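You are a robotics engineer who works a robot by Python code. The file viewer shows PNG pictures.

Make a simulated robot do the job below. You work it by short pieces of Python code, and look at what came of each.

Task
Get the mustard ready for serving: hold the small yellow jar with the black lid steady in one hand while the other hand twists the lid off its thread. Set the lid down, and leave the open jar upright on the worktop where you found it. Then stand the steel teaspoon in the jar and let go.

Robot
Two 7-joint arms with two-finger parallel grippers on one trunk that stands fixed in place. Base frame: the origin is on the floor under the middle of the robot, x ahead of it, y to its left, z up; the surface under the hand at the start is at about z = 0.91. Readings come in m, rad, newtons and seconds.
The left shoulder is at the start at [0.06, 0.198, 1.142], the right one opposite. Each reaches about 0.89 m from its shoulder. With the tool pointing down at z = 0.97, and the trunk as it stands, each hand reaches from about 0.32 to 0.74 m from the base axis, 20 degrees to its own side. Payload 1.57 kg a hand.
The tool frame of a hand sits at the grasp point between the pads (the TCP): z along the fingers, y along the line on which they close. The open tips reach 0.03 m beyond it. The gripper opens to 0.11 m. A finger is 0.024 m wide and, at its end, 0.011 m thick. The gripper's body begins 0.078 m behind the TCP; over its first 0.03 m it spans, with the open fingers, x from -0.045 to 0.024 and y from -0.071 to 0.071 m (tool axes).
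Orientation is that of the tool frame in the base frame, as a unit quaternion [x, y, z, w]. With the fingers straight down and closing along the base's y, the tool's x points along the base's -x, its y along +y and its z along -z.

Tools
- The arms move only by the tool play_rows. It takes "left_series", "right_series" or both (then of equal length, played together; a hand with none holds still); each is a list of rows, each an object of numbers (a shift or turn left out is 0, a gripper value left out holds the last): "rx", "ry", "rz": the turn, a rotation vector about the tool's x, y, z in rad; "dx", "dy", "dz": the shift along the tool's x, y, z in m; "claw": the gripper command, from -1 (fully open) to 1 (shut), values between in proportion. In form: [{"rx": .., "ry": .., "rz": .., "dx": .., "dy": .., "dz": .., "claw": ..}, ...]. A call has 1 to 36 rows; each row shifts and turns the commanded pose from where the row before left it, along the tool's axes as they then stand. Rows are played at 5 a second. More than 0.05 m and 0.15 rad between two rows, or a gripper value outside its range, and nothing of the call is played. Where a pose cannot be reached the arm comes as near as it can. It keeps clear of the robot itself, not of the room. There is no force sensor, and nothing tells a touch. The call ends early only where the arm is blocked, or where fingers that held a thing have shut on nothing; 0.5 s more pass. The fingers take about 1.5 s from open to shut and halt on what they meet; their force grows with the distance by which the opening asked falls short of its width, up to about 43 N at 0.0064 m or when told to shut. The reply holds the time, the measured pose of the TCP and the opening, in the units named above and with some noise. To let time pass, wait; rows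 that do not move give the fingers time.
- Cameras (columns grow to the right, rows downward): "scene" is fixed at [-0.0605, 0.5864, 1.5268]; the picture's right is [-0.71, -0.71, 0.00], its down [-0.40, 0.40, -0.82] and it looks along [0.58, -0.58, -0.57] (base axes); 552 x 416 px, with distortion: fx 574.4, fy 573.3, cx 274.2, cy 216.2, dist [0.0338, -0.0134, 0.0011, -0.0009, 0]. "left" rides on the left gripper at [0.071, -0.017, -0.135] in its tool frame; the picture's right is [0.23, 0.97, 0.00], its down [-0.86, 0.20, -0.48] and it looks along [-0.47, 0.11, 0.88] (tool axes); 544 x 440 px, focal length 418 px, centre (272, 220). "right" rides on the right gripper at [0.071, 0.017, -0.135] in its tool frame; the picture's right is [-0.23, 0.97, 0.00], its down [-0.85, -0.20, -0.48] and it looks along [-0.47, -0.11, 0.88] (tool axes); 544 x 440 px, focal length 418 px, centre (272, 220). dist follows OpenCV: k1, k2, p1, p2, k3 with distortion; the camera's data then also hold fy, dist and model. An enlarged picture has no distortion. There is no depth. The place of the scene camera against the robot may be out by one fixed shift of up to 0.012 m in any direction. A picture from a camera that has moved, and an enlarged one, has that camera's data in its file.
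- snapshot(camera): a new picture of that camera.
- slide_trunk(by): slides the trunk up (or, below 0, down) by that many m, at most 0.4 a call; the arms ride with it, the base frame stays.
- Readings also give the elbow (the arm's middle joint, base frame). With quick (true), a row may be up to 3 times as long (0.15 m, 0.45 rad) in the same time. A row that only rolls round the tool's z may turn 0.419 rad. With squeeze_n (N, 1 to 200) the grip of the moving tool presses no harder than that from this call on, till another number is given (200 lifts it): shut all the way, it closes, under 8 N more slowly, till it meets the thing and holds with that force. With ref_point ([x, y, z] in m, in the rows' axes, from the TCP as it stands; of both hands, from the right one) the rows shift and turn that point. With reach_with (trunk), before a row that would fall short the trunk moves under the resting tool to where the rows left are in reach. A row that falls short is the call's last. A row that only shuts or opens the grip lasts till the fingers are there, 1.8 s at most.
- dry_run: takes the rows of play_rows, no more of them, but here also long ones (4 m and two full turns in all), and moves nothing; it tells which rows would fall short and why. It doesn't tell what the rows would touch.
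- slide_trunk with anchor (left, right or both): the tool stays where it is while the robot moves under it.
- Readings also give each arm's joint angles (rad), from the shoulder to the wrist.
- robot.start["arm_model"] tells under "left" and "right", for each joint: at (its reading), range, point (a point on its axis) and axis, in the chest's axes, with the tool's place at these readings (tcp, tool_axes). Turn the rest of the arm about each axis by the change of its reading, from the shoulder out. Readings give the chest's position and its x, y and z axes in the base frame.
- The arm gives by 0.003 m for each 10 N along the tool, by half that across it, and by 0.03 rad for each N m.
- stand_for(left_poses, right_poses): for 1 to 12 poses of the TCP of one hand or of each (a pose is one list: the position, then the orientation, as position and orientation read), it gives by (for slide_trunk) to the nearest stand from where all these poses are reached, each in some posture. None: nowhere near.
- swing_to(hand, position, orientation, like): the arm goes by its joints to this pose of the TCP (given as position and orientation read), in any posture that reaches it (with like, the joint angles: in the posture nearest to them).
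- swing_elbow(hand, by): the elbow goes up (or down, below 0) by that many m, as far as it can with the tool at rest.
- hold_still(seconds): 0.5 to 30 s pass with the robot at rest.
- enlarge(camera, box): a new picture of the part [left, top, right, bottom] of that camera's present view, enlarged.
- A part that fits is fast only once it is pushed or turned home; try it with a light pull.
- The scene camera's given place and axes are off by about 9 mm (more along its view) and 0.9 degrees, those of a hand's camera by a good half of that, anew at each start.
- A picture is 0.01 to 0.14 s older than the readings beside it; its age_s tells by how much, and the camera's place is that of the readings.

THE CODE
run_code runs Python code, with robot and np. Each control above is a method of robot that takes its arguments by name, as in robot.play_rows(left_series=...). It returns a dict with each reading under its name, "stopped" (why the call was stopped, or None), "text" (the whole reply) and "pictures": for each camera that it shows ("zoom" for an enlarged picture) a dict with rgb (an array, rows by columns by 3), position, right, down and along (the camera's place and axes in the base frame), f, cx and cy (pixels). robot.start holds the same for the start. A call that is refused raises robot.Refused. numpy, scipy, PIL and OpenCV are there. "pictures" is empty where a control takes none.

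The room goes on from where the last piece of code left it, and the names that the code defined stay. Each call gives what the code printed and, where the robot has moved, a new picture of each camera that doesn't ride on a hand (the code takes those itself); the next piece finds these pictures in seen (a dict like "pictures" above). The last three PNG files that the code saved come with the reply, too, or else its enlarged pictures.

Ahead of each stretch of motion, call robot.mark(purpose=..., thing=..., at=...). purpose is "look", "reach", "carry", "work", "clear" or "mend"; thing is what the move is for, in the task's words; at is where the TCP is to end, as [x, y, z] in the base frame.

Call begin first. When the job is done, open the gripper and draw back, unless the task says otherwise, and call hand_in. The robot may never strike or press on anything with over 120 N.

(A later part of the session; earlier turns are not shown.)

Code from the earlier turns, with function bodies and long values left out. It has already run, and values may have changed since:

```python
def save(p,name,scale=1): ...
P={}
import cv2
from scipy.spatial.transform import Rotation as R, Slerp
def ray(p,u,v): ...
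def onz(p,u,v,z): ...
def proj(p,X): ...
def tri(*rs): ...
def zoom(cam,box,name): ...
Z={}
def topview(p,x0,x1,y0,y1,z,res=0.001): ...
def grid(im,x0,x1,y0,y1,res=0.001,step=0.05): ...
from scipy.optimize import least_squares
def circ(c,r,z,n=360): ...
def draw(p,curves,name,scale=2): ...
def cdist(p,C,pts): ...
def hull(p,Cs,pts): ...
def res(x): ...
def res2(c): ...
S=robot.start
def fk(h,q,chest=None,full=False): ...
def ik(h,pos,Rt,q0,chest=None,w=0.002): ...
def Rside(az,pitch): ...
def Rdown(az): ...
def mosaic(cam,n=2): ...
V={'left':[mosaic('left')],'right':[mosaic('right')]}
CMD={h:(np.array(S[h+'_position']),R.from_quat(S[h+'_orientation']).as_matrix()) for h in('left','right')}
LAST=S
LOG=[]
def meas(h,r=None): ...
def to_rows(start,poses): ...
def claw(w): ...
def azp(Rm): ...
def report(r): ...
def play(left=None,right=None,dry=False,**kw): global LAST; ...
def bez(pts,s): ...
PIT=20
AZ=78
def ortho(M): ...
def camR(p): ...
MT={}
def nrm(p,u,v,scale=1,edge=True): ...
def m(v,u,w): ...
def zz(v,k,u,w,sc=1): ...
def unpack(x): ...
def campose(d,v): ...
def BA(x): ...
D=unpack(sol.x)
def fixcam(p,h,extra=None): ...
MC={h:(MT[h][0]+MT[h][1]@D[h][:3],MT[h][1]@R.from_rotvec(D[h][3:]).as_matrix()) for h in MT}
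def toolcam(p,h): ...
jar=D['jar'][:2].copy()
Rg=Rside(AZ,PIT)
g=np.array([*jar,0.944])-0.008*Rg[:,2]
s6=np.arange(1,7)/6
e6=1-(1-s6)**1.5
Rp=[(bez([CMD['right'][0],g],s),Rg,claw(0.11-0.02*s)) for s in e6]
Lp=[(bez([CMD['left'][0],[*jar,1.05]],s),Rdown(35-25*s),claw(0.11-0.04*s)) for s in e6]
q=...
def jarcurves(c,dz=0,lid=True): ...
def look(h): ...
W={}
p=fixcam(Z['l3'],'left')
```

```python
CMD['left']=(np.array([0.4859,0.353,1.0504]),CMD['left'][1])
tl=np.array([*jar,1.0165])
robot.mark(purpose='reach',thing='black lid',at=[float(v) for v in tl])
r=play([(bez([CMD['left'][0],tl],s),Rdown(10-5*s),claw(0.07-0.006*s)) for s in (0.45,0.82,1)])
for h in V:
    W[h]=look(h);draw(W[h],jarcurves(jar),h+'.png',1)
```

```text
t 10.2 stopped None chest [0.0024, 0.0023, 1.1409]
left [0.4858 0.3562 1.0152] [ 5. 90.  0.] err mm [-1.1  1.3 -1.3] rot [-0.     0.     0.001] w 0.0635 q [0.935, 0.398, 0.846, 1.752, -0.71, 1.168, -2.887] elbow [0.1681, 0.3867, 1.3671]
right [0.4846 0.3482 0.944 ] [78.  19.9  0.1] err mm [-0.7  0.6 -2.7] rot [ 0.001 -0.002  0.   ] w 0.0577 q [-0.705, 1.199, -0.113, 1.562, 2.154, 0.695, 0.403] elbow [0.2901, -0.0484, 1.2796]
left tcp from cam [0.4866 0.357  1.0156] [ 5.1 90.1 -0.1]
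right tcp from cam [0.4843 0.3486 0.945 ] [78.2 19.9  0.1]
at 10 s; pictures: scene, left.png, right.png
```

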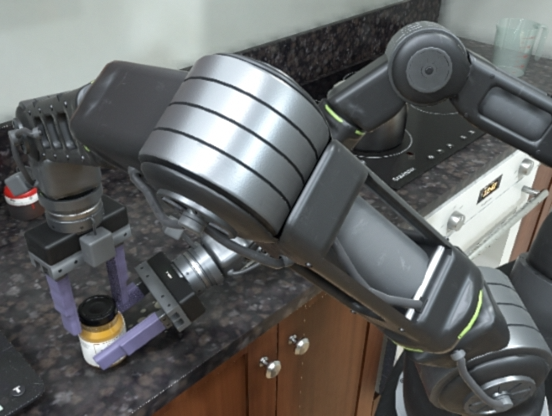

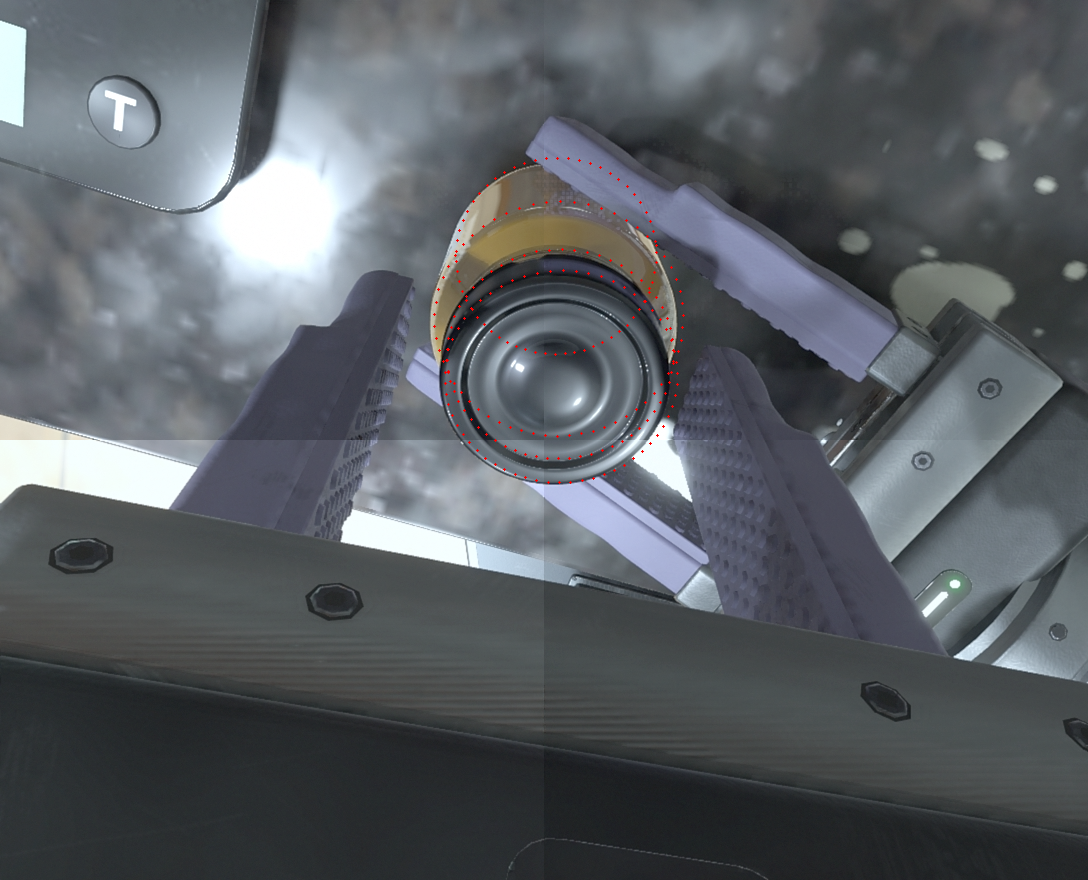

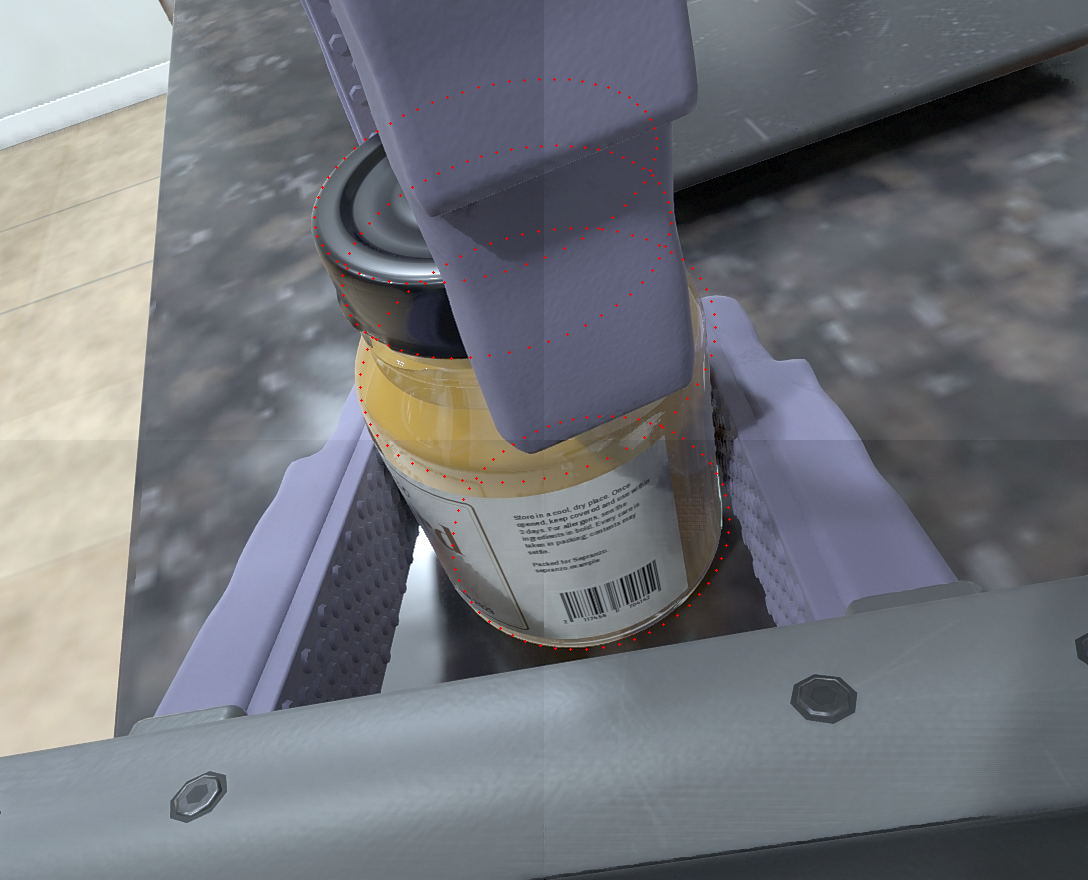

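```python
CMD['left']=(np.array([0.4869,0.3559,1.0158]),CMD['left'][1])
r=play([(tl,Rdown(5),claw(0.057)),(tl,Rdown(5),1.0)])
W0={h:look(h) for h in V}
if 0.043<r['left_grip_width']<0.052:
    robot.mark(purpose='work',thing='black lid',at=[float(v) for v in tl])
    angs=[4,10,20,32,46,61,76,90]
    r=play([(tl+[0,0,0.003*a/360],Rdown(5+a),1.0) for a in angs])
    print(r['text'])
for h in V:
    W[h]=look(h);draw(W[h],jarcurves(jar),h+'.png',1)
save(W0['right'],'before.png')
```

```text
t 12.0 stopped None chest [0.0027, 0.0025, 1.1409]
left [0.4864 0.3564 1.0176] [ 5. 90.  0.] err mm [-0.5  1.5  1.1] rot [-0.     0.     0.001] w 0.0496 q [0.937, 0.396, 0.846, 1.754, -0.705, 1.168, -2.889] elbow [0.1663, 0.3815, 1.367]
right [0.4844 0.3492 0.9454] [78.2 20.   0.2] err mm [-0.9  1.6 -1.3] rot [ 0.    -0.003  0.003] w 0.0577 q [-0.707, 1.197, -0.113, 1.564, 2.155, 0.695, 0.4] elbow [0.2905, -0.0421, 1.281]
left tcp from cam [0.4872 0.3562 1.0169] [ 5.1 90.1  0.1]
right tcp from cam [0.4841 0.3482 0.9463] [78.3 19.8  0.2]
t 14.0 stopped None chest [0.0027, 0.0024, 1.1409]
left [0.4859 0.3562 1.018 ] [95.1 90.   0.2] err mm [-1.   1.3  0.8] rot [ 0.    -0.003  0.002] w 0.0496 q [0.726, 0.325, 0.574, 1.759, -0.588, 1.107, -1.395] elbow [0.1674, 0.3605, 1.3816]
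right [0.4846 0.3491 0.9449] [78.1 19.7  0.3] err mm [-0.7  1.5 -1.8] rot [ 0.004 -0.005  0.002] w 0.0577 q [-0.705, 1.199, -0.115, 1.564, 2.155, 0.7, 0.396] elbow [0.2926, -0.049, 1.2817]
t: 14.0
left_position: [0.4859, 0.3562, 1.018]
left_orientation: [0.675, 0.738, 0.001, 0.001]
left_grip_width: 0.0496
left_joint angles: [0.726, 0.325, 0.574, 1.759, -0.588, 1.107, -1.395]
left_elbow: [0.1674, 0.3605, 1.3816]
right_position: [0.4846, 0.3491, 0.9449]
right_orientation: [0.634, 0.516, 0.448, -0.361]
right_grip_width: 0.0577
right_joint angles: [-0.705, 1.199, -0.115, 1.564, 2.155, 0.7, 0.396]
right_elbow: [0.2926, -0.049, 1.2817]
left joints allow a turn about the tool's z of: [1.745, -4.538]
trunk travel left (down, up): [-0.59, 0.0]
chest position: [0.0027, 0.0024, 1.1409]
chest axes: [[1.0, 0.0, -0.0019], [0.0, 1.0, -0.0016], [0.0019, 0.0016, 1.0]]
left tcp from cam [0.487  0.3563 1.0168] [95.1 89.9  0.2]
right tcp from cam [0.4854 0.3482 0.9451] [78.4 19.7  0.3]
at 14 s; pictures: scene, left.png, right.png, before.png
```

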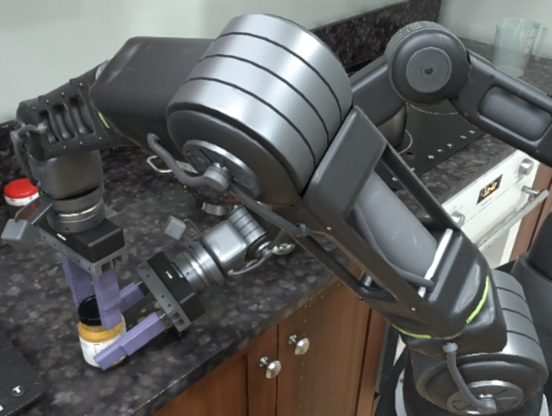

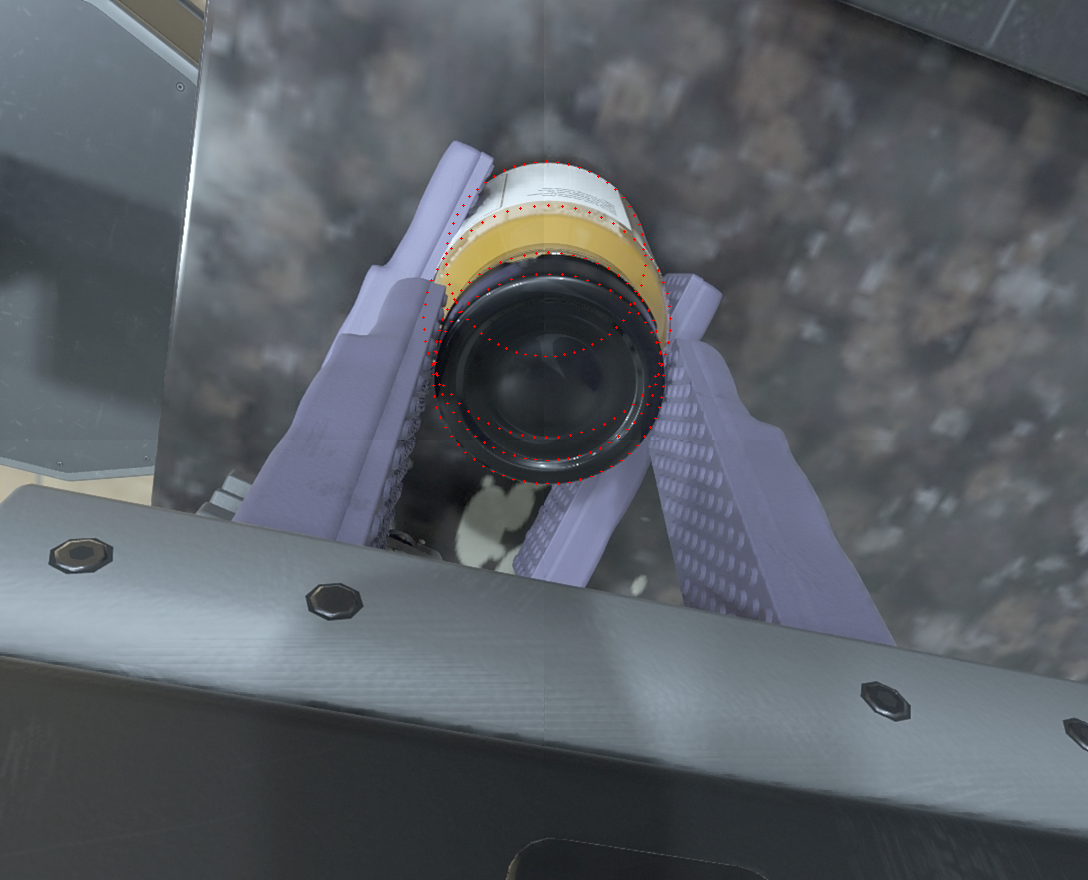

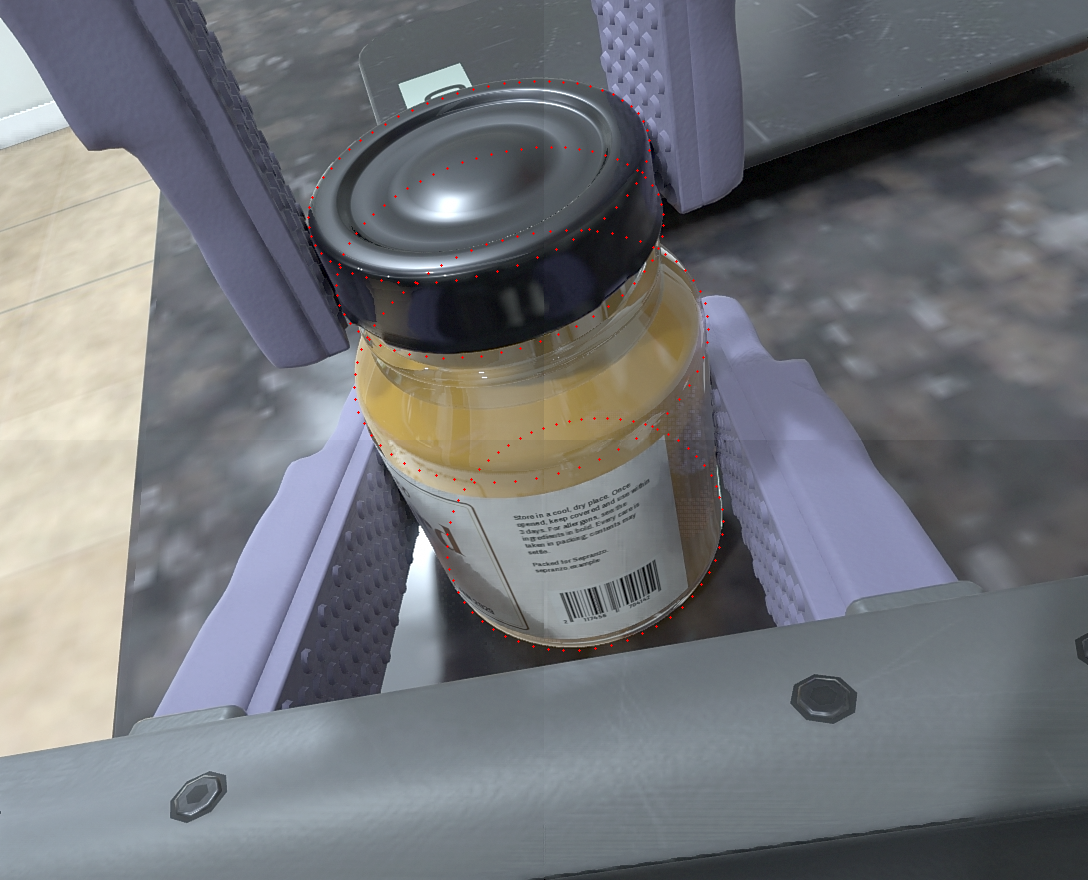

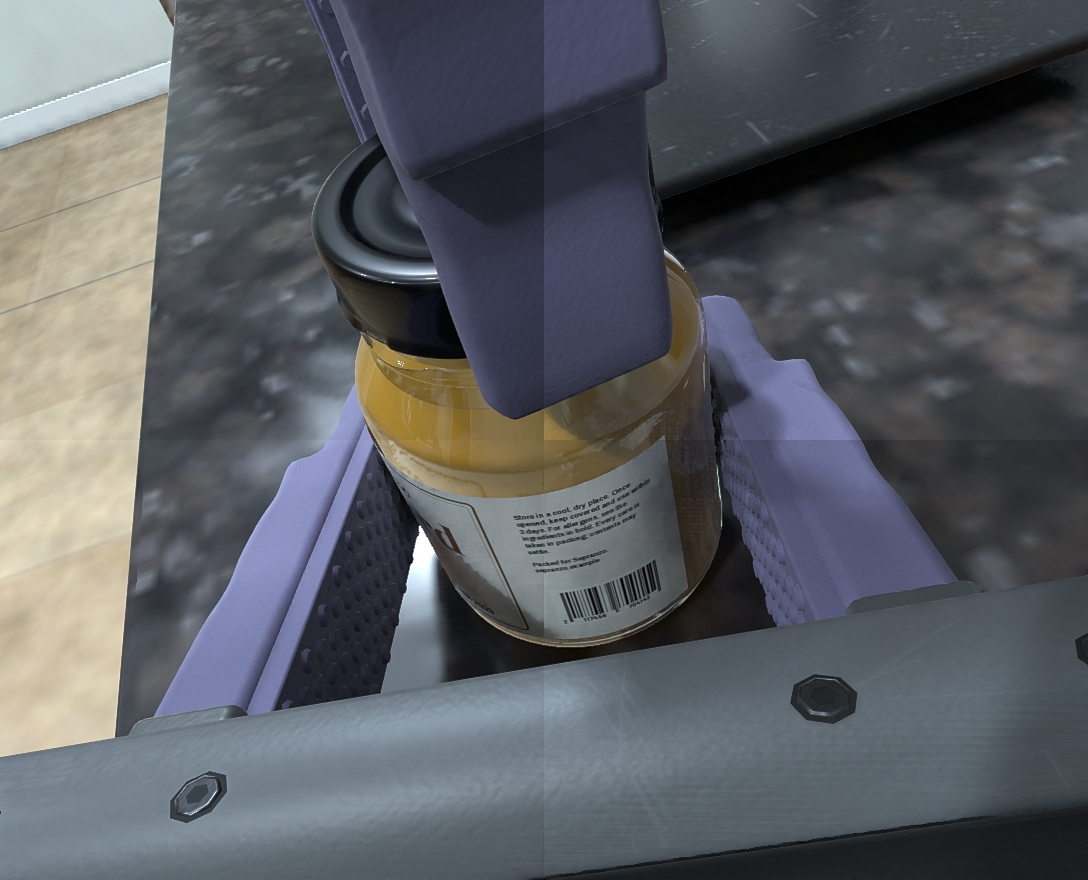

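```python
W90=dict(W)
angs=[102,120,140,160,180,200,220,240,258,270]
r=play([(tl+[0,0,0.0042*a/360],Rdown(5+a),1.0) for a in angs])
print([l for l in r['text'].split('\n') if 'allow' in l])
for h in V:
    W[h]=look(h);draw(W[h],jarcurves(jar),h+'.png',1)
```

```text
t 16.3 stopped None chest [0.0018, 0.0021, 1.1424]
left [0.4847 0.3555 1.0194] [-84.9  89.9  -0.2] err mm [-2.2  0.6 -0.2] rot [-0.001 -0.004  0.002] w 0.0496 q [0.377, 0.283, 0.159, 1.759, -0.443, 1.061, 1.642] elbow [0.1759, 0.3351, 1.3967]
right [0.4843 0.3494 0.9454] [78.2 19.8  0.3] err mm [-1.   1.8 -1.3] rot [ 0.003 -0.006  0.003] w 0.0577 q [-0.705, 1.199, -0.115, 1.564, 2.155, 0.698, 0.396] elbow [0.2904, -0.0477, 1.2823]
["left joints allow a turn about the tool's z of: [4.887, -1.396]"]
left tcp from cam [0.4874 0.3548 1.0195] [-84.9  89.9  -0.2]
right tcp from cam [0.484  0.3487 0.9469] [78.4 19.7  0.3]
at 16 s; pictures: scene, left.png, right.png
```

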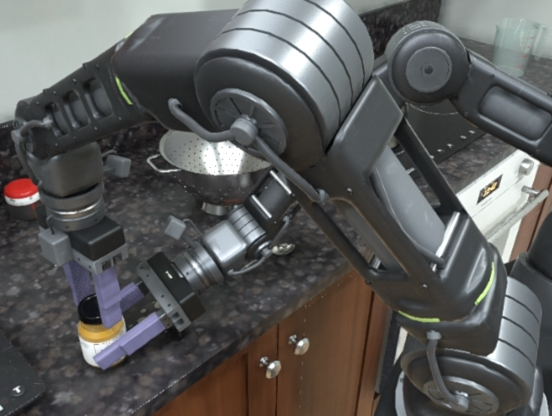

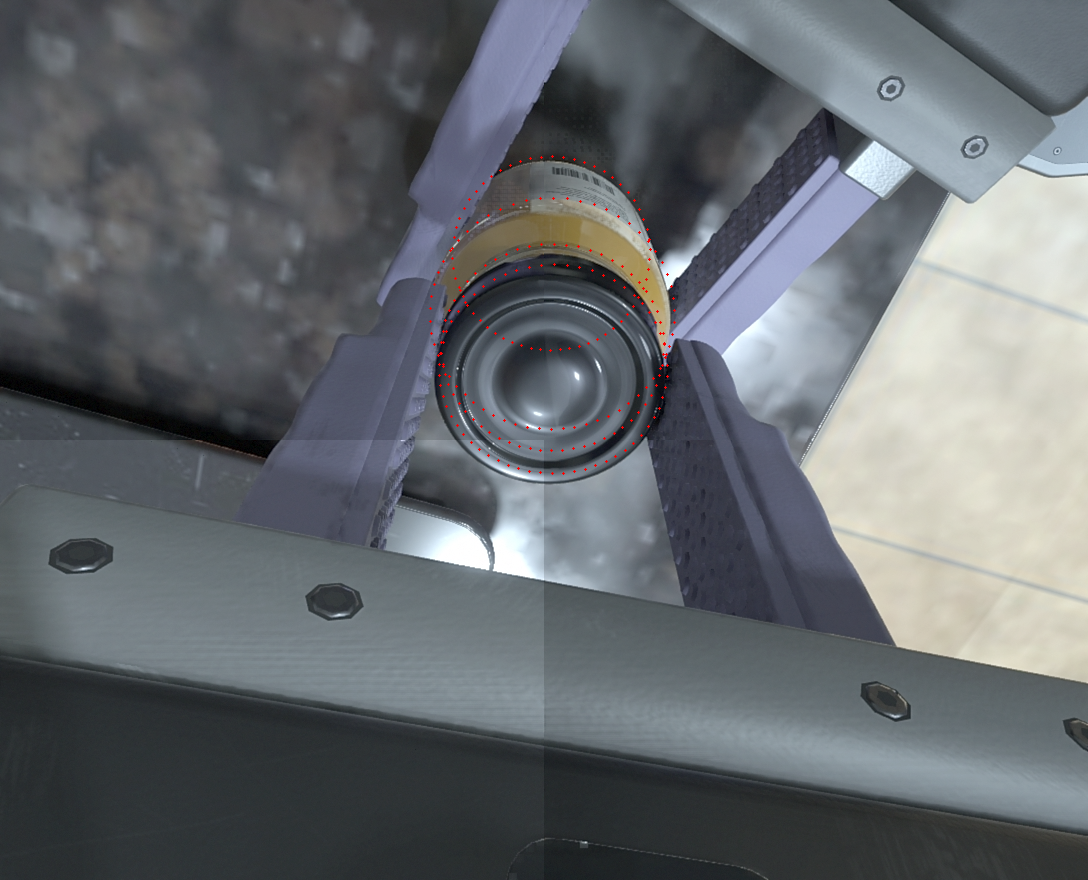

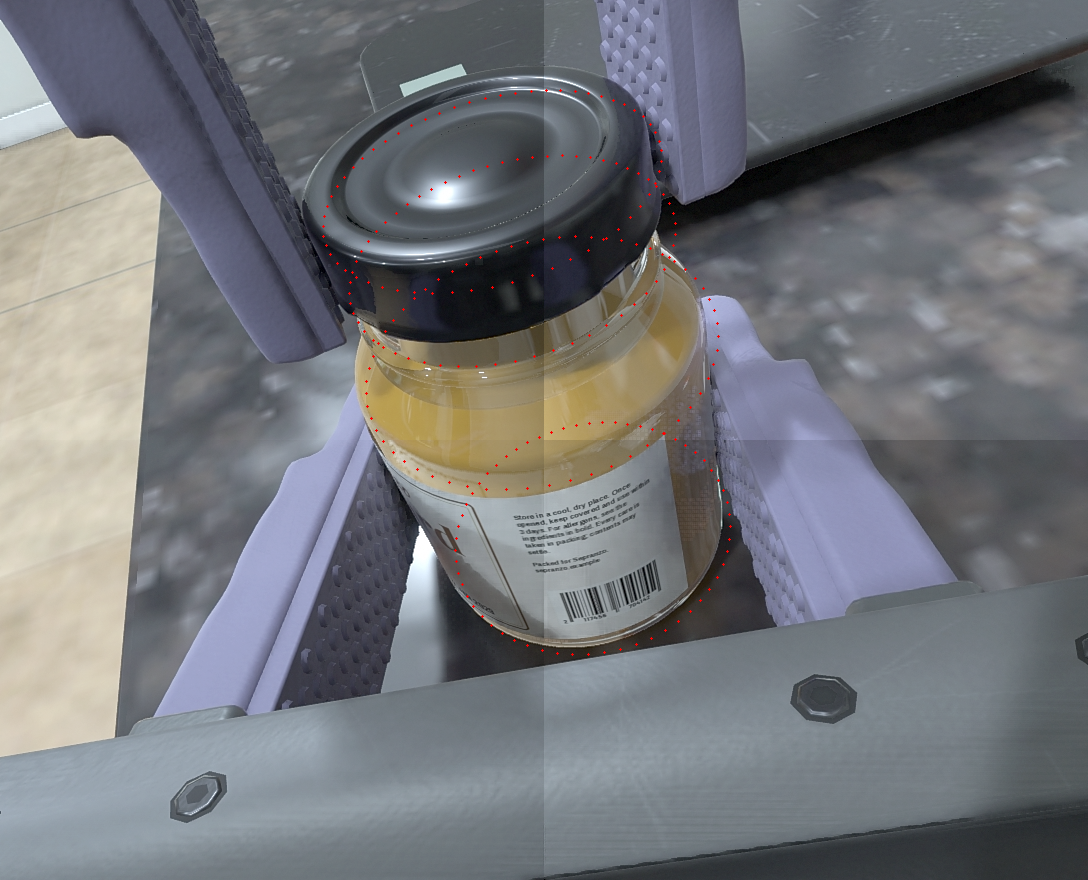

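```python
W270=dict(W)
pp=[(tl+[0,0,0.0042*a/360],Rdown(5+a),1.0) for a in (282,302,322,335)]
pp.append((pp[-1][0]+[0,0,0.003],pp[-1][1],1.0))
r=play(pp)
print([l for l in r['text'].split('\n') if 'allow' in l])
for h in V:
    W[h]=look(h);draw(W[h],[],h+'.png',1)
```

```text
t 17.6 stopped None chest [0.0015, 0.002, 1.1421]
left [0.4855 0.3559 1.0228] [-19.7  90.2   0. ] err mm [-1.4  1.  -0.6] rot [0.001 0.004 0.005] w 0.0496 q [0.286, 0.278, 0.058, 1.749, -0.41, 1.068, 2.756] elbow [0.1758, 0.3239, 1.3998]
right [0.4845 0.3495 0.9447] [78.2 19.9  0. ] err mm [-0.8  1.9 -2. ] rot [ 0.002 -0.001  0.003] w 0.0577 q [-0.705, 1.201, -0.113, 1.56, 2.154, 0.696, 0.403] elbow [0.2898, -0.0455, 1.2841]
["left joints allow a turn about the tool's z of: [5.934, -0.349]"]
left tcp from cam [0.4865 0.3559 1.0232] [-19.8  90.1  -0.1]
right tcp from cam [0.4833 0.3476 0.9448] [78.2 19.8  0.1]
at 18 s; pictures: scene, left.png, right.png
```

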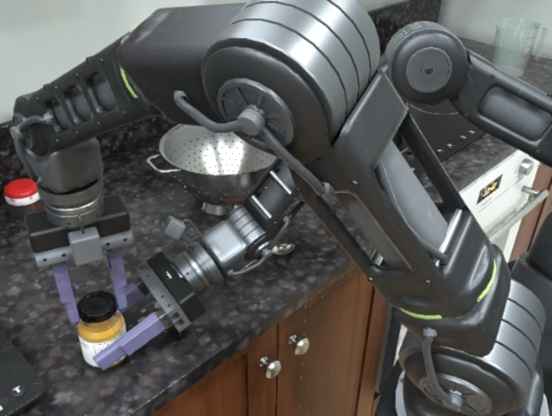

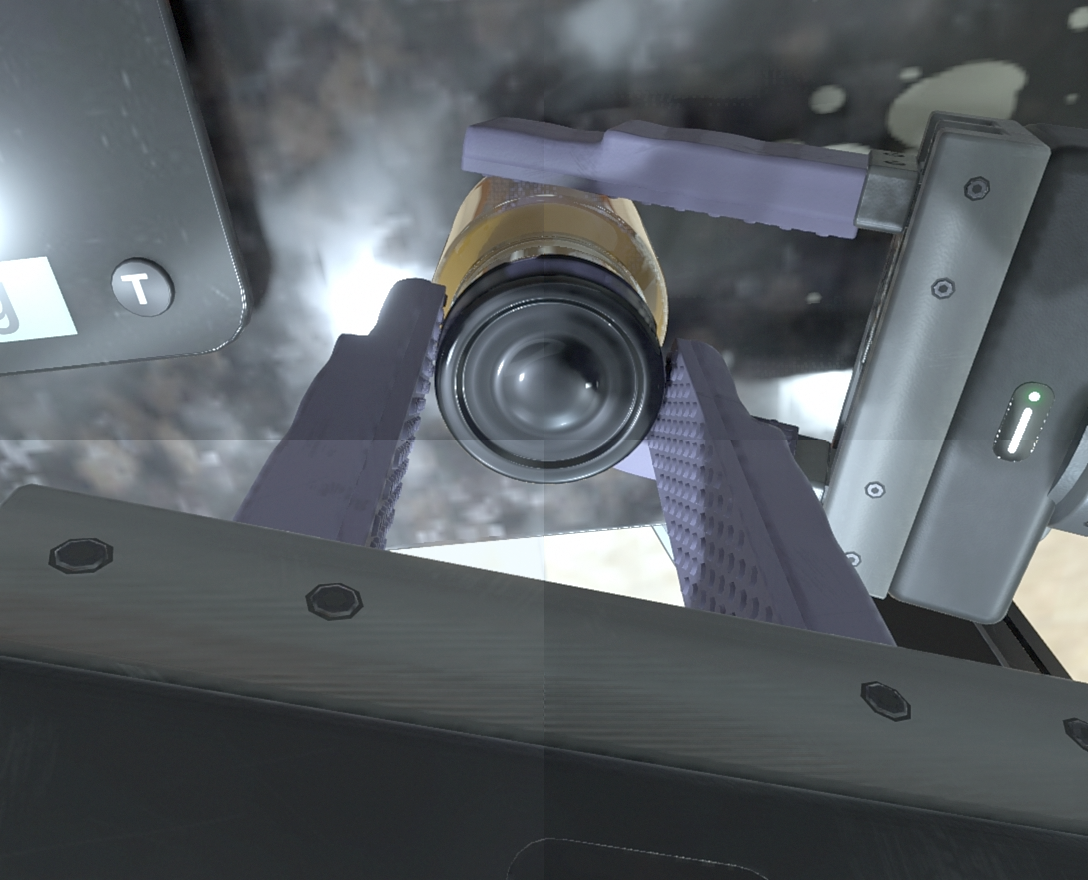

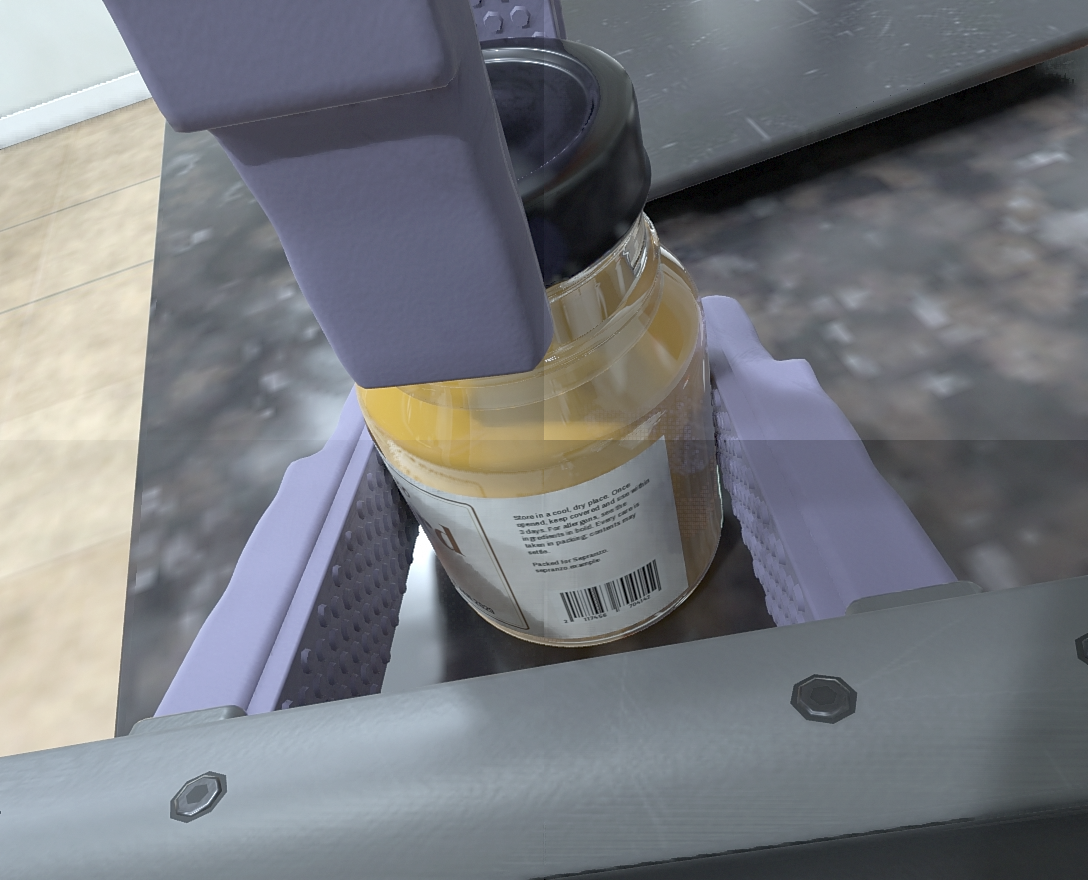

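```python
from scipy.interpolate import PchipInterpolator
def spline(pts,n,ease=True):
    pts=np.array(pts,float);t=np.r_[0,np.cumsum(np.linalg.norm(np.diff(pts[:,:3],axis=0),axis=1))];t/=t[-1]
    s=np.arange(1,n+1)/n
    if ease: s=0.3*s+0.7*(3*s**2-2*s**3)
    return PchipInterpolator(t,pts)(s)
p0=CMD['left'][0];RL=CMD['left'][1]
lid=np.array([0.605,0.355,0.9415])
pts=spline([p0,p0+[0,0,0.02],[0.52,0.355,1.058],[0.575,0.355,1.04],lid+[0,0,0.045],lid+[0,0,0.003]],11)
pp=[(p,RL,1.0) for p in pts]+[(lid,RL,1.0)]
print(pts)
d=play(pp,dry=True)
if 'every row' in d['text']:
    robot.mark(purpose='carry',thing='black lid',at=[float(v) for v in lid])
    r=play(pp)
    for h in V:
        W[h]=look(h);draw(W[h],[],h+'.png',1)
    zoom('scene',[50,230,190,380],'s.png')
```

```text
[[0.4869 0.3549 1.0344]
 [0.4881 0.3549 1.0465]
 [0.5082 0.355  1.0563]
 [0.5332 0.355  1.0567]
 [0.5598 0.355  1.0483]
 [0.5803 0.355  1.0356]
 [0.5968 0.355  1.0138]
 [0.6048 0.355  0.9899]
 [0.605  0.355  0.9702]
 [0.605  0.355  0.9544]
 [0.605  0.355  0.9445]]
every row is in reach
t 20.3 stopped None chest [0.0022, 0.0019, 1.1421]
left [0.6031 0.3555 0.9424] [-19.9  90.2   0. ] err mm [-1.9  0.5  0.9] rot [0.001 0.004 0.001] w 0.0496 q [0.248, 0.754, 0.016, 1.239, -0.398, 1.098, 2.733] elbow [0.2903, 0.3222, 1.3108]
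right [0.4849 0.3492 0.9447] [78.1 19.9 -0. ] err mm [-0.4  1.6 -2. ] rot [ 0.002 -0.     0.002] w 0.0577 q [-0.705, 1.199, -0.113, 1.562, 2.154, 0.695, 0.401] elbow [0.2924, -0.0477, 1.282]
left tcp from cam [0.6054 0.3554 0.9415] [-19.8  90.2   0. ]
right tcp from cam [0.4837 0.3472 0.9448] [78.2 19.9  0. ]
s.png (417, 552, 3) {'position': array([-0.0605,  0.5864,  1.5268]), 'right': array([-0.7076, -0.7066,  0.    ]), 'down': array([-0.401 ,  0.4016, -0.8233]), 'along': array([ 0.5817, -0.5826, -0.5676]), 'f': 1600.1, 'cx': 703.0, 'cy': -38.0, 'age_s': 0.092}
at 20 s; pictures: scene, left.png, right.png, s.png
```

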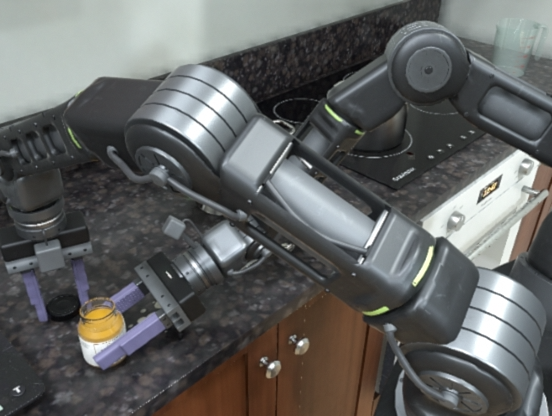

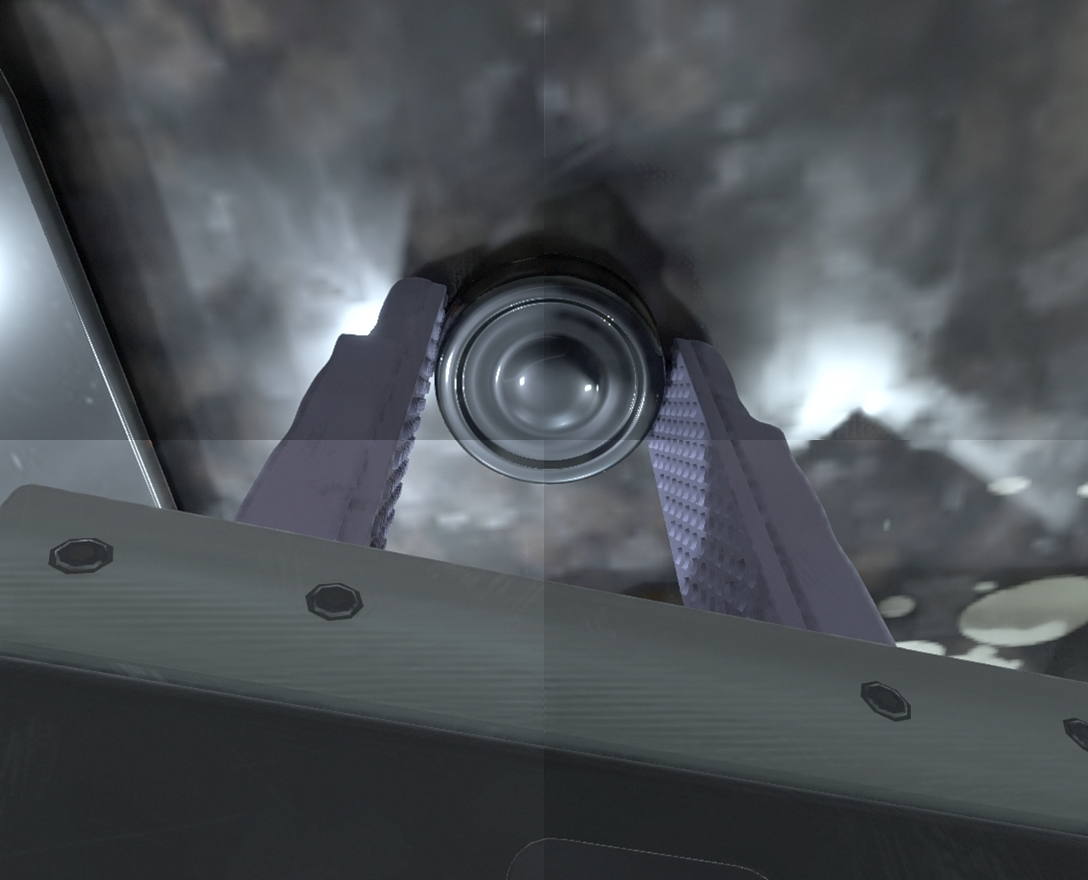

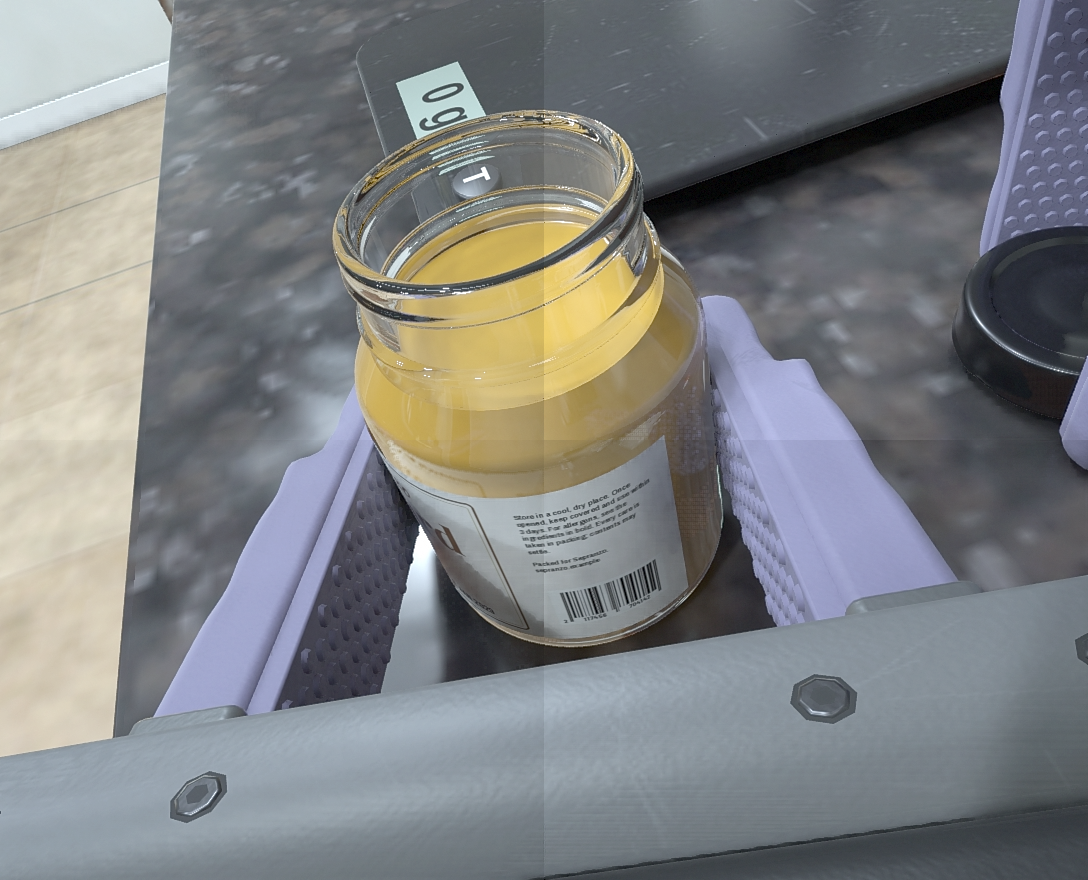

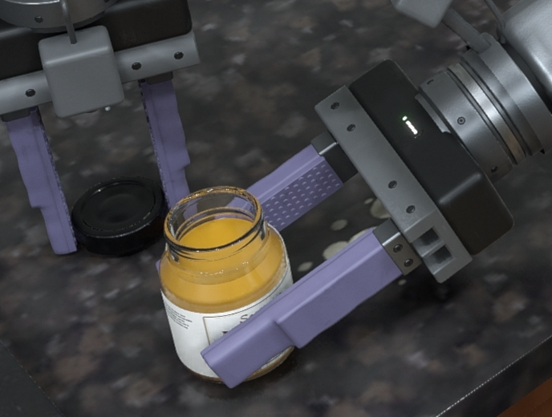

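```python
def bray(ob):
    v,n=ob;o,Rc=campose(D,v);d=Rc@np.r_[n,1];return o,d/np.linalg.norm(d)
tip,e1=tri(bray(zz('S','ss',435,139)),bray(zz('R0','rs',35,226)))
neck,e2=tri(bray(zz('S','ss',328,171)),bray(zz('R0','rs',188,225)))
end,e3=tri(bray(zz('S','ss',110,280)),bray(m('R1',712,576)))
print(tip,e1,neck,e2,end,e3,np.linalg.norm(end-tip),np.degrees(np.arctan2(*(end-tip)[[1,0]])))
ax=(end-tip);ax[2]=0;ax/=np.linalg.norm(ax);nn=np.cross(ax,[0,0,1])
for ob in [zz('S','ss',*q) for q in[(328,171),(300,183),(270,199),(240,217),(210,235),(180,252),(150,267),(125,277),(110,280)]]:
    o,d=bray(ob);X=o+d*((tip-o)@nn)/(d@nn);print(round((X-tip)@ax,4),X)
def bz(ob,z):
    o,d=bray(ob);return o+d*(z-o[2])/d[2]
print('bowl w',np.linalg.norm(bz(zz('R0','rs',115,177),0.919)-bz(zz('R0','rs',115,266),0.919)))
print('handle w',np.linalg.norm(bz(zz('R0','rs',470,197),0.914)-bz(zz('R0','rs',470,224),0.914)))
p=W['right']
for z in (0.994,0.996,0.998):
    X=np.array([onz(p,*q,z) for q in[(350,240),(420,286),(520,265),(595,222),(620,165),(560,122),(470,132),(390,175)]])
    s=least_squares(lambda c:np.hypot(X[:,0]-c[0],X[:,1]-c[1])-c[2],[0.48,0.35,0.02]);print(z,s.x)
draw(Z['ss'],[],'a.png');draw(Z['rs'],[],'b.png')
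```

```text
[ 0.467  -0.0044  0.9171] [0.0015045073609387236, 0.0015045073609388298] [0.4767 0.0408 0.9207] [8.602449397109352e-05, 8.602449397114037e-05] [0.4949 0.1318 0.9125] [7.739393378454887e-05, 7.73939337844815e-05] 0.1391081148906108 78.43403059621741
0.0466 [0.4763 0.0413 0.9213]
0.0589 [0.4788 0.0533 0.921 ]
0.0719 [0.4814 0.0661 0.9193]
0.0848 [0.484  0.0787 0.9167]
0.0976 [0.4866 0.0912 0.9141]
0.1102 [0.4891 0.1036 0.912 ]
0.1227 [0.4916 0.1158 0.9109]
0.1329 [0.4936 0.1258 0.911 ]
0.1389 [0.4949 0.1318 0.9125]
bowl w 0.027956891989073075
handle w 0.008604511966868764
0.994 [0.4856 0.3534 0.0192]
0.996 [0.4854 0.3501 0.0186]
0.998 [0.4851 0.3468 0.018 ]
at 20 s; pictures: a.png, b.png
```

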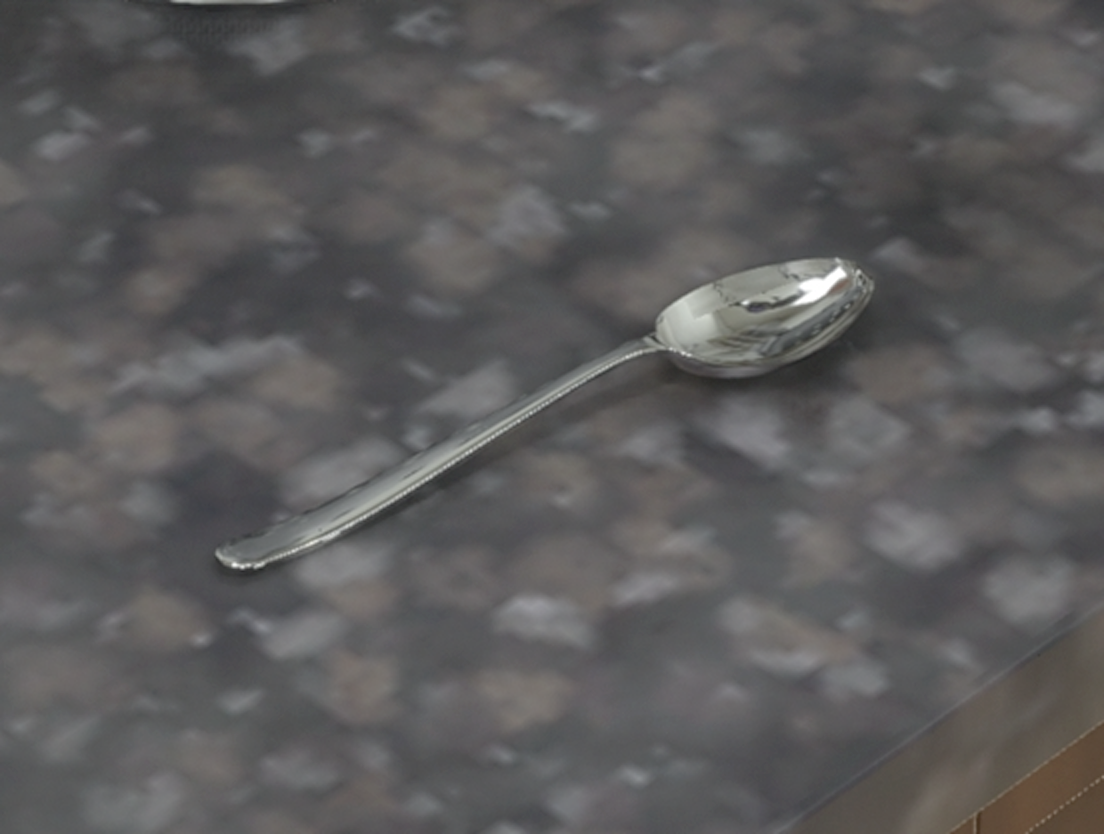

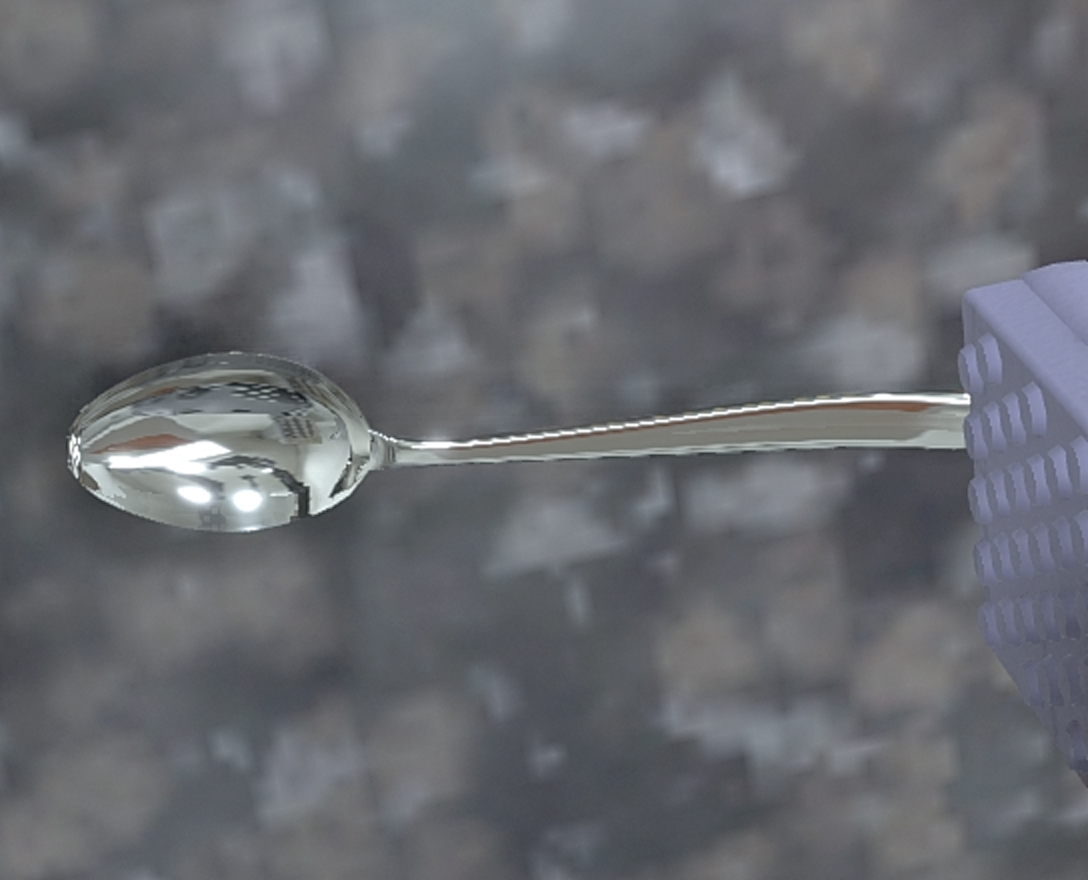

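```python
def sraw(u,v):
    p=P['scene'];K=np.array([[p['f'],0,p['cx']],[0,p['fy'],p['cy']],[0,0,1]])
    return ('S',cv2.undistortPoints(np.array([[[(u+.5)/2,(v+.5)/2]]],float),K,p['dist'])[0,0])
obs=[sraw(*q) for q in[(319,295),(345,257),(400,234),(450,229),(520,238),(565,262),(578,290),(550,327),(490,348),(430,351),(360,337)]]+[m('R0',*q) for q in[(385,688),(440,641),(510,612),(590,601),(670,610),(730,630)]]
f=lambda c:[np.linalg.norm(bz(o,c[2])[:2]-c[:2])-c[3] for o in obs]
s=least_squares(f,[0.66,-0.02,1.02,0.11]);col=s.x;print('colander',col,s.fun.round(3))
print('handles',bz(sraw(296,324),col[2]),bz(sraw(588,254),col[2]))
SAZ=78.4
gs=tip+ax*0.103;gs[2]=0.941
Rs=Rdown(SAZ)
for sx in(-0.045,0.024):
    c=gs+Rs@[sx,0.071,-0.078];print(c,np.linalg.norm(c[:2]-col[:2])-col[3])
CMD['right']=(np.array([0.4843,0.3485,0.945]),CMD['right'][1])
p0=CMD['right'][0]
back=p0-0.07*Rg[:,2]
above=gs+[0,0,0.035]
K=spline([[*p0,20,0.085],[*(p0-0.035*Rg[:,2]),20,0.085],[*back,27,0.085],[0.474,0.19,0.995,58,0.06],[*above,90,0.032]],15)
Rp=[(k[:3],Rside(AZ+(SAZ-AZ)*(i+1)/15,k[3]),claw(k[4])) for i,k in enumerate(K)]
print(K, max(np.linalg.norm([r['rx'],r['ry'],r['rz']]) for r in to_rows(CMD['right'],Rp)))
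park=np.array([0.53,0.51,1.15])
KL=spline([lid,lid+[0,0,0.04],[0.595,0.385,1.05],park],15)
Lp=[(k,RL,claw(0.072)) for k in KL]
d=play(Lp,Rp,dry=True)
q=np.array(LAST['right_joint angles'])
for p_ in Rp+[(gs,Rs)]:
    q,e=ik('right',p_[0],p_[1],q);print(q.round(2),fk('right',q,full=True)[2][5])
```

```text
colander [ 0.672  -0.0308  1.0315  0.1204] [-0.002 -0.002  0.003  0.002  0.    -0.001  0.001  0.003  0.004  0.001
 -0.001 -0.003 -0.002 -0.001 -0.    -0.001  0.   ]
handles [0.7092 0.1128 1.0315] [ 0.6244 -0.1705  1.0315]
[0.5481 0.0382 1.019 ] 0.021387634916278125
[0.562  0.1058 1.019 ] 0.054977680600476336
[[ 0.4828  0.3415  0.9476 20.      0.085 ]
 [ 0.4805  0.3305  0.9517 20.      0.085 ]
 [ 0.4774  0.3163  0.957  20.0001  0.085 ]
 [ 0.4729  0.2994  0.9635 22.7217  0.085 ]
 [ 0.4706  0.2801  0.9703 28.0567  0.0849]
 [ 0.4709  0.2588  0.978  34.3159  0.0819]
 [ 0.4717  0.2362  0.9861 41.8665  0.0754]
 [ 0.4727  0.2131  0.9925 49.9886  0.0674]
 [ 0.474   0.1904  0.995  57.863   0.0601]
 [ 0.4758  0.1687  0.9941 65.1794  0.0539]
 [ 0.4784  0.1486  0.9916 72.0318  0.048 ]
 [ 0.4812  0.1306  0.9878 78.1829  0.0426]
 [ 0.4839  0.1156  0.9833 83.3906  0.038 ]
 [ 0.4862  0.104   0.9791 87.4107  0.0343]
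 [ 0.4876  0.0965  0.976  90.      0.032 ]] 0.1417587686848295
left hand would fall short: row 9, 10, 11, 12, 13 (row 9: joint 6 at its end (1 is at the shoulder); short by 0.006 m and 0.0 rad; no clear posture reaches the last pose from here; it does with the tool turned by [0.244, -0.087, 0.0] rad about the base axes; with reach_with the robot looks for a place from which the rows are in reach)
[-0.7   1.18 -0.12  1.58  2.15  0.7   0.41] [0.4355 0.1181 1.0308]
[-0.69  1.15 -0.12  1.63  2.15  0.71  0.39] [0.4333 0.1071 1.0348]
[-0.69  1.11 -0.13  1.68  2.14  0.73  0.38] [0.4303 0.0928 1.0401]
[-0.69  1.04 -0.15  1.75  2.1   0.69  0.42] [0.4268 0.08   1.0574]
[-0.71  0.96 -0.17  1.79  1.97  0.6   0.54] [0.4266 0.0702 1.0846]
[-0.75  0.89 -0.21  1.81  1.76  0.53  0.76] [0.4298 0.0623 1.1151]
[-0.87  0.84 -0.35  1.81  1.47  0.52  1.11] [0.4346 0.0591 1.1483]
[-1.02  0.84 -0.54  1.77  1.21  0.6   1.42] [0.4408 0.0602 1.1786]
[-1.13  0.87 -0.68  1.73  1.02  0.71  1.63] [0.4476 0.0639 1.2008]
[-1.19  0.92 -0.78  1.68  0.9   0.81  1.77] [0.455  0.0689 1.2147]
[-1.22  0.97 -0.85  1.63  0.8   0.9   1.86] [0.4631 0.0752 1.2228]
[-1.23  1.02 -0.9   1.57  0.73  0.98  1.92] [0.4711 0.082  1.2257]
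[-1.23  1.07 -0.93  1.53  0.67  1.05  1.96] [0.4783 0.0882 1.2247]
[-1.23  1.1  -0.95  1.49  0.63  1.1   1.98] [0.4839 0.0933 1.2219]
[-1.22  1.13 -0.96  1.47  0.61  1.13  2.  ] [0.4876 0.0966 1.219 ]
[-1.2   1.18 -0.92  1.49  0.64  1.06  1.98] [0.4876 0.0966 1.184 ]
at 20 s; pictures: scene
```

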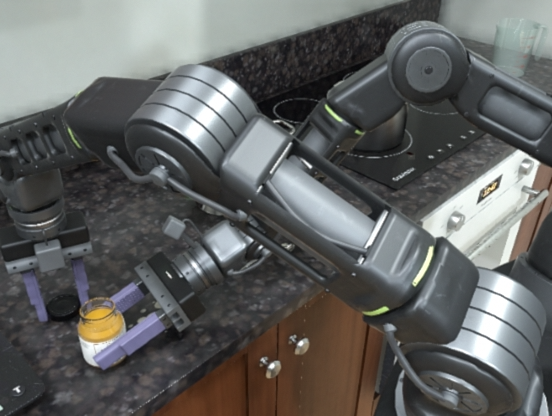

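```python
def simcam(h,pos,Rt):
    q={'position':pos+Rt@MC[h][0],'f':836.5,'cx':543.5,'cy':439.5};q['right'],q['down'],q['along']=(Rt@MC[h][1]).T;return q
for park,tilt,tdir in [([0.47,0.50,1.09],18,-70),([0.43,0.48,1.12],22,-60),([0.42,0.49,1.12],28,-58),([0.45,0.49,1.10],25,-65)]:
    park=np.array(park);td=np.array([np.cos(np.radians(tdir)),np.sin(np.radians(tdir)),0])
    rv=np.cross([0,0,-1],td)*np.radians(tilt)
    KL=spline([[*lid,0],[*(lid+[0,0,0.04]),0],[0.585,0.385,1.045,0.15],[*park,1]],15)
    Lp=[(k[:3],R.from_rotvec(rv*k[3]).as_matrix()@RL,claw(0.072)) for k in KL]
    print(park,proj(simcam('left',*Lp[-1][:2]),[[*jar,z] for z in(0.915,0.995,1.04,1.1)]).round().tolist())
    q=np.array(LAST['left_joint angles'])
    for p_ in Lp: q,e=ik('left',p_[0],p_[1],q)
    pts=fk('left',q,full=True)[2];print(q.round(2),pts[3],proj(P['scene'],[pts[3],pts[5],park]).round().tolist())
    d=play(Lp,Rp,dry=True)
```

```text
[0.47 0.5  1.09] [[763.0, 167.0], [891.0, 177.0], [999.0, 187.0], [1222.0, 205.0]]
[ 0.68  0.37  0.06  1.24 -0.    1.41  2.14] [0.1732 0.3761 1.3679] [[246.0, 138.0], [-208.0, 162.0], [-27.0, 323.0]]
every row is in reach
[0.43 0.48 1.12] [[658.0, 122.0], [758.0, 98.0], [840.0, 79.0], [1006.0, 41.0]]
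[0.7  0.16 0.01 1.46 0.11 1.36 2.05] [0.1253 0.3515 1.4024] [[337.0, 95.0], [-183.0, 155.0], [2.0, 312.0]]
every row is in reach
[0.42 0.49 1.12] [[631.0, 138.0], [734.0, 102.0], [818.0, 72.0], [982.0, 15.0]]
[0.79 0.17 0.01 1.46 0.23 1.39 1.94] [0.1212 0.3579 1.3995] [[335.0, 106.0], [-219.0, 200.0], [-4.0, 322.0]]
every row is in reach
[0.45 0.49 1.1 ] [[671.0, 164.0], [788.0, 151.0], [886.0, 140.0], [1081.0, 119.0]]
[0.76 0.29 0.06 1.34 0.14 1.41 2.04] [0.1501 0.3732 1.3803] [[277.0, 130.0], [-218.0, 189.0], [-11.0, 321.0]]
every row is in reach
at 20 s; pictures: scene
```

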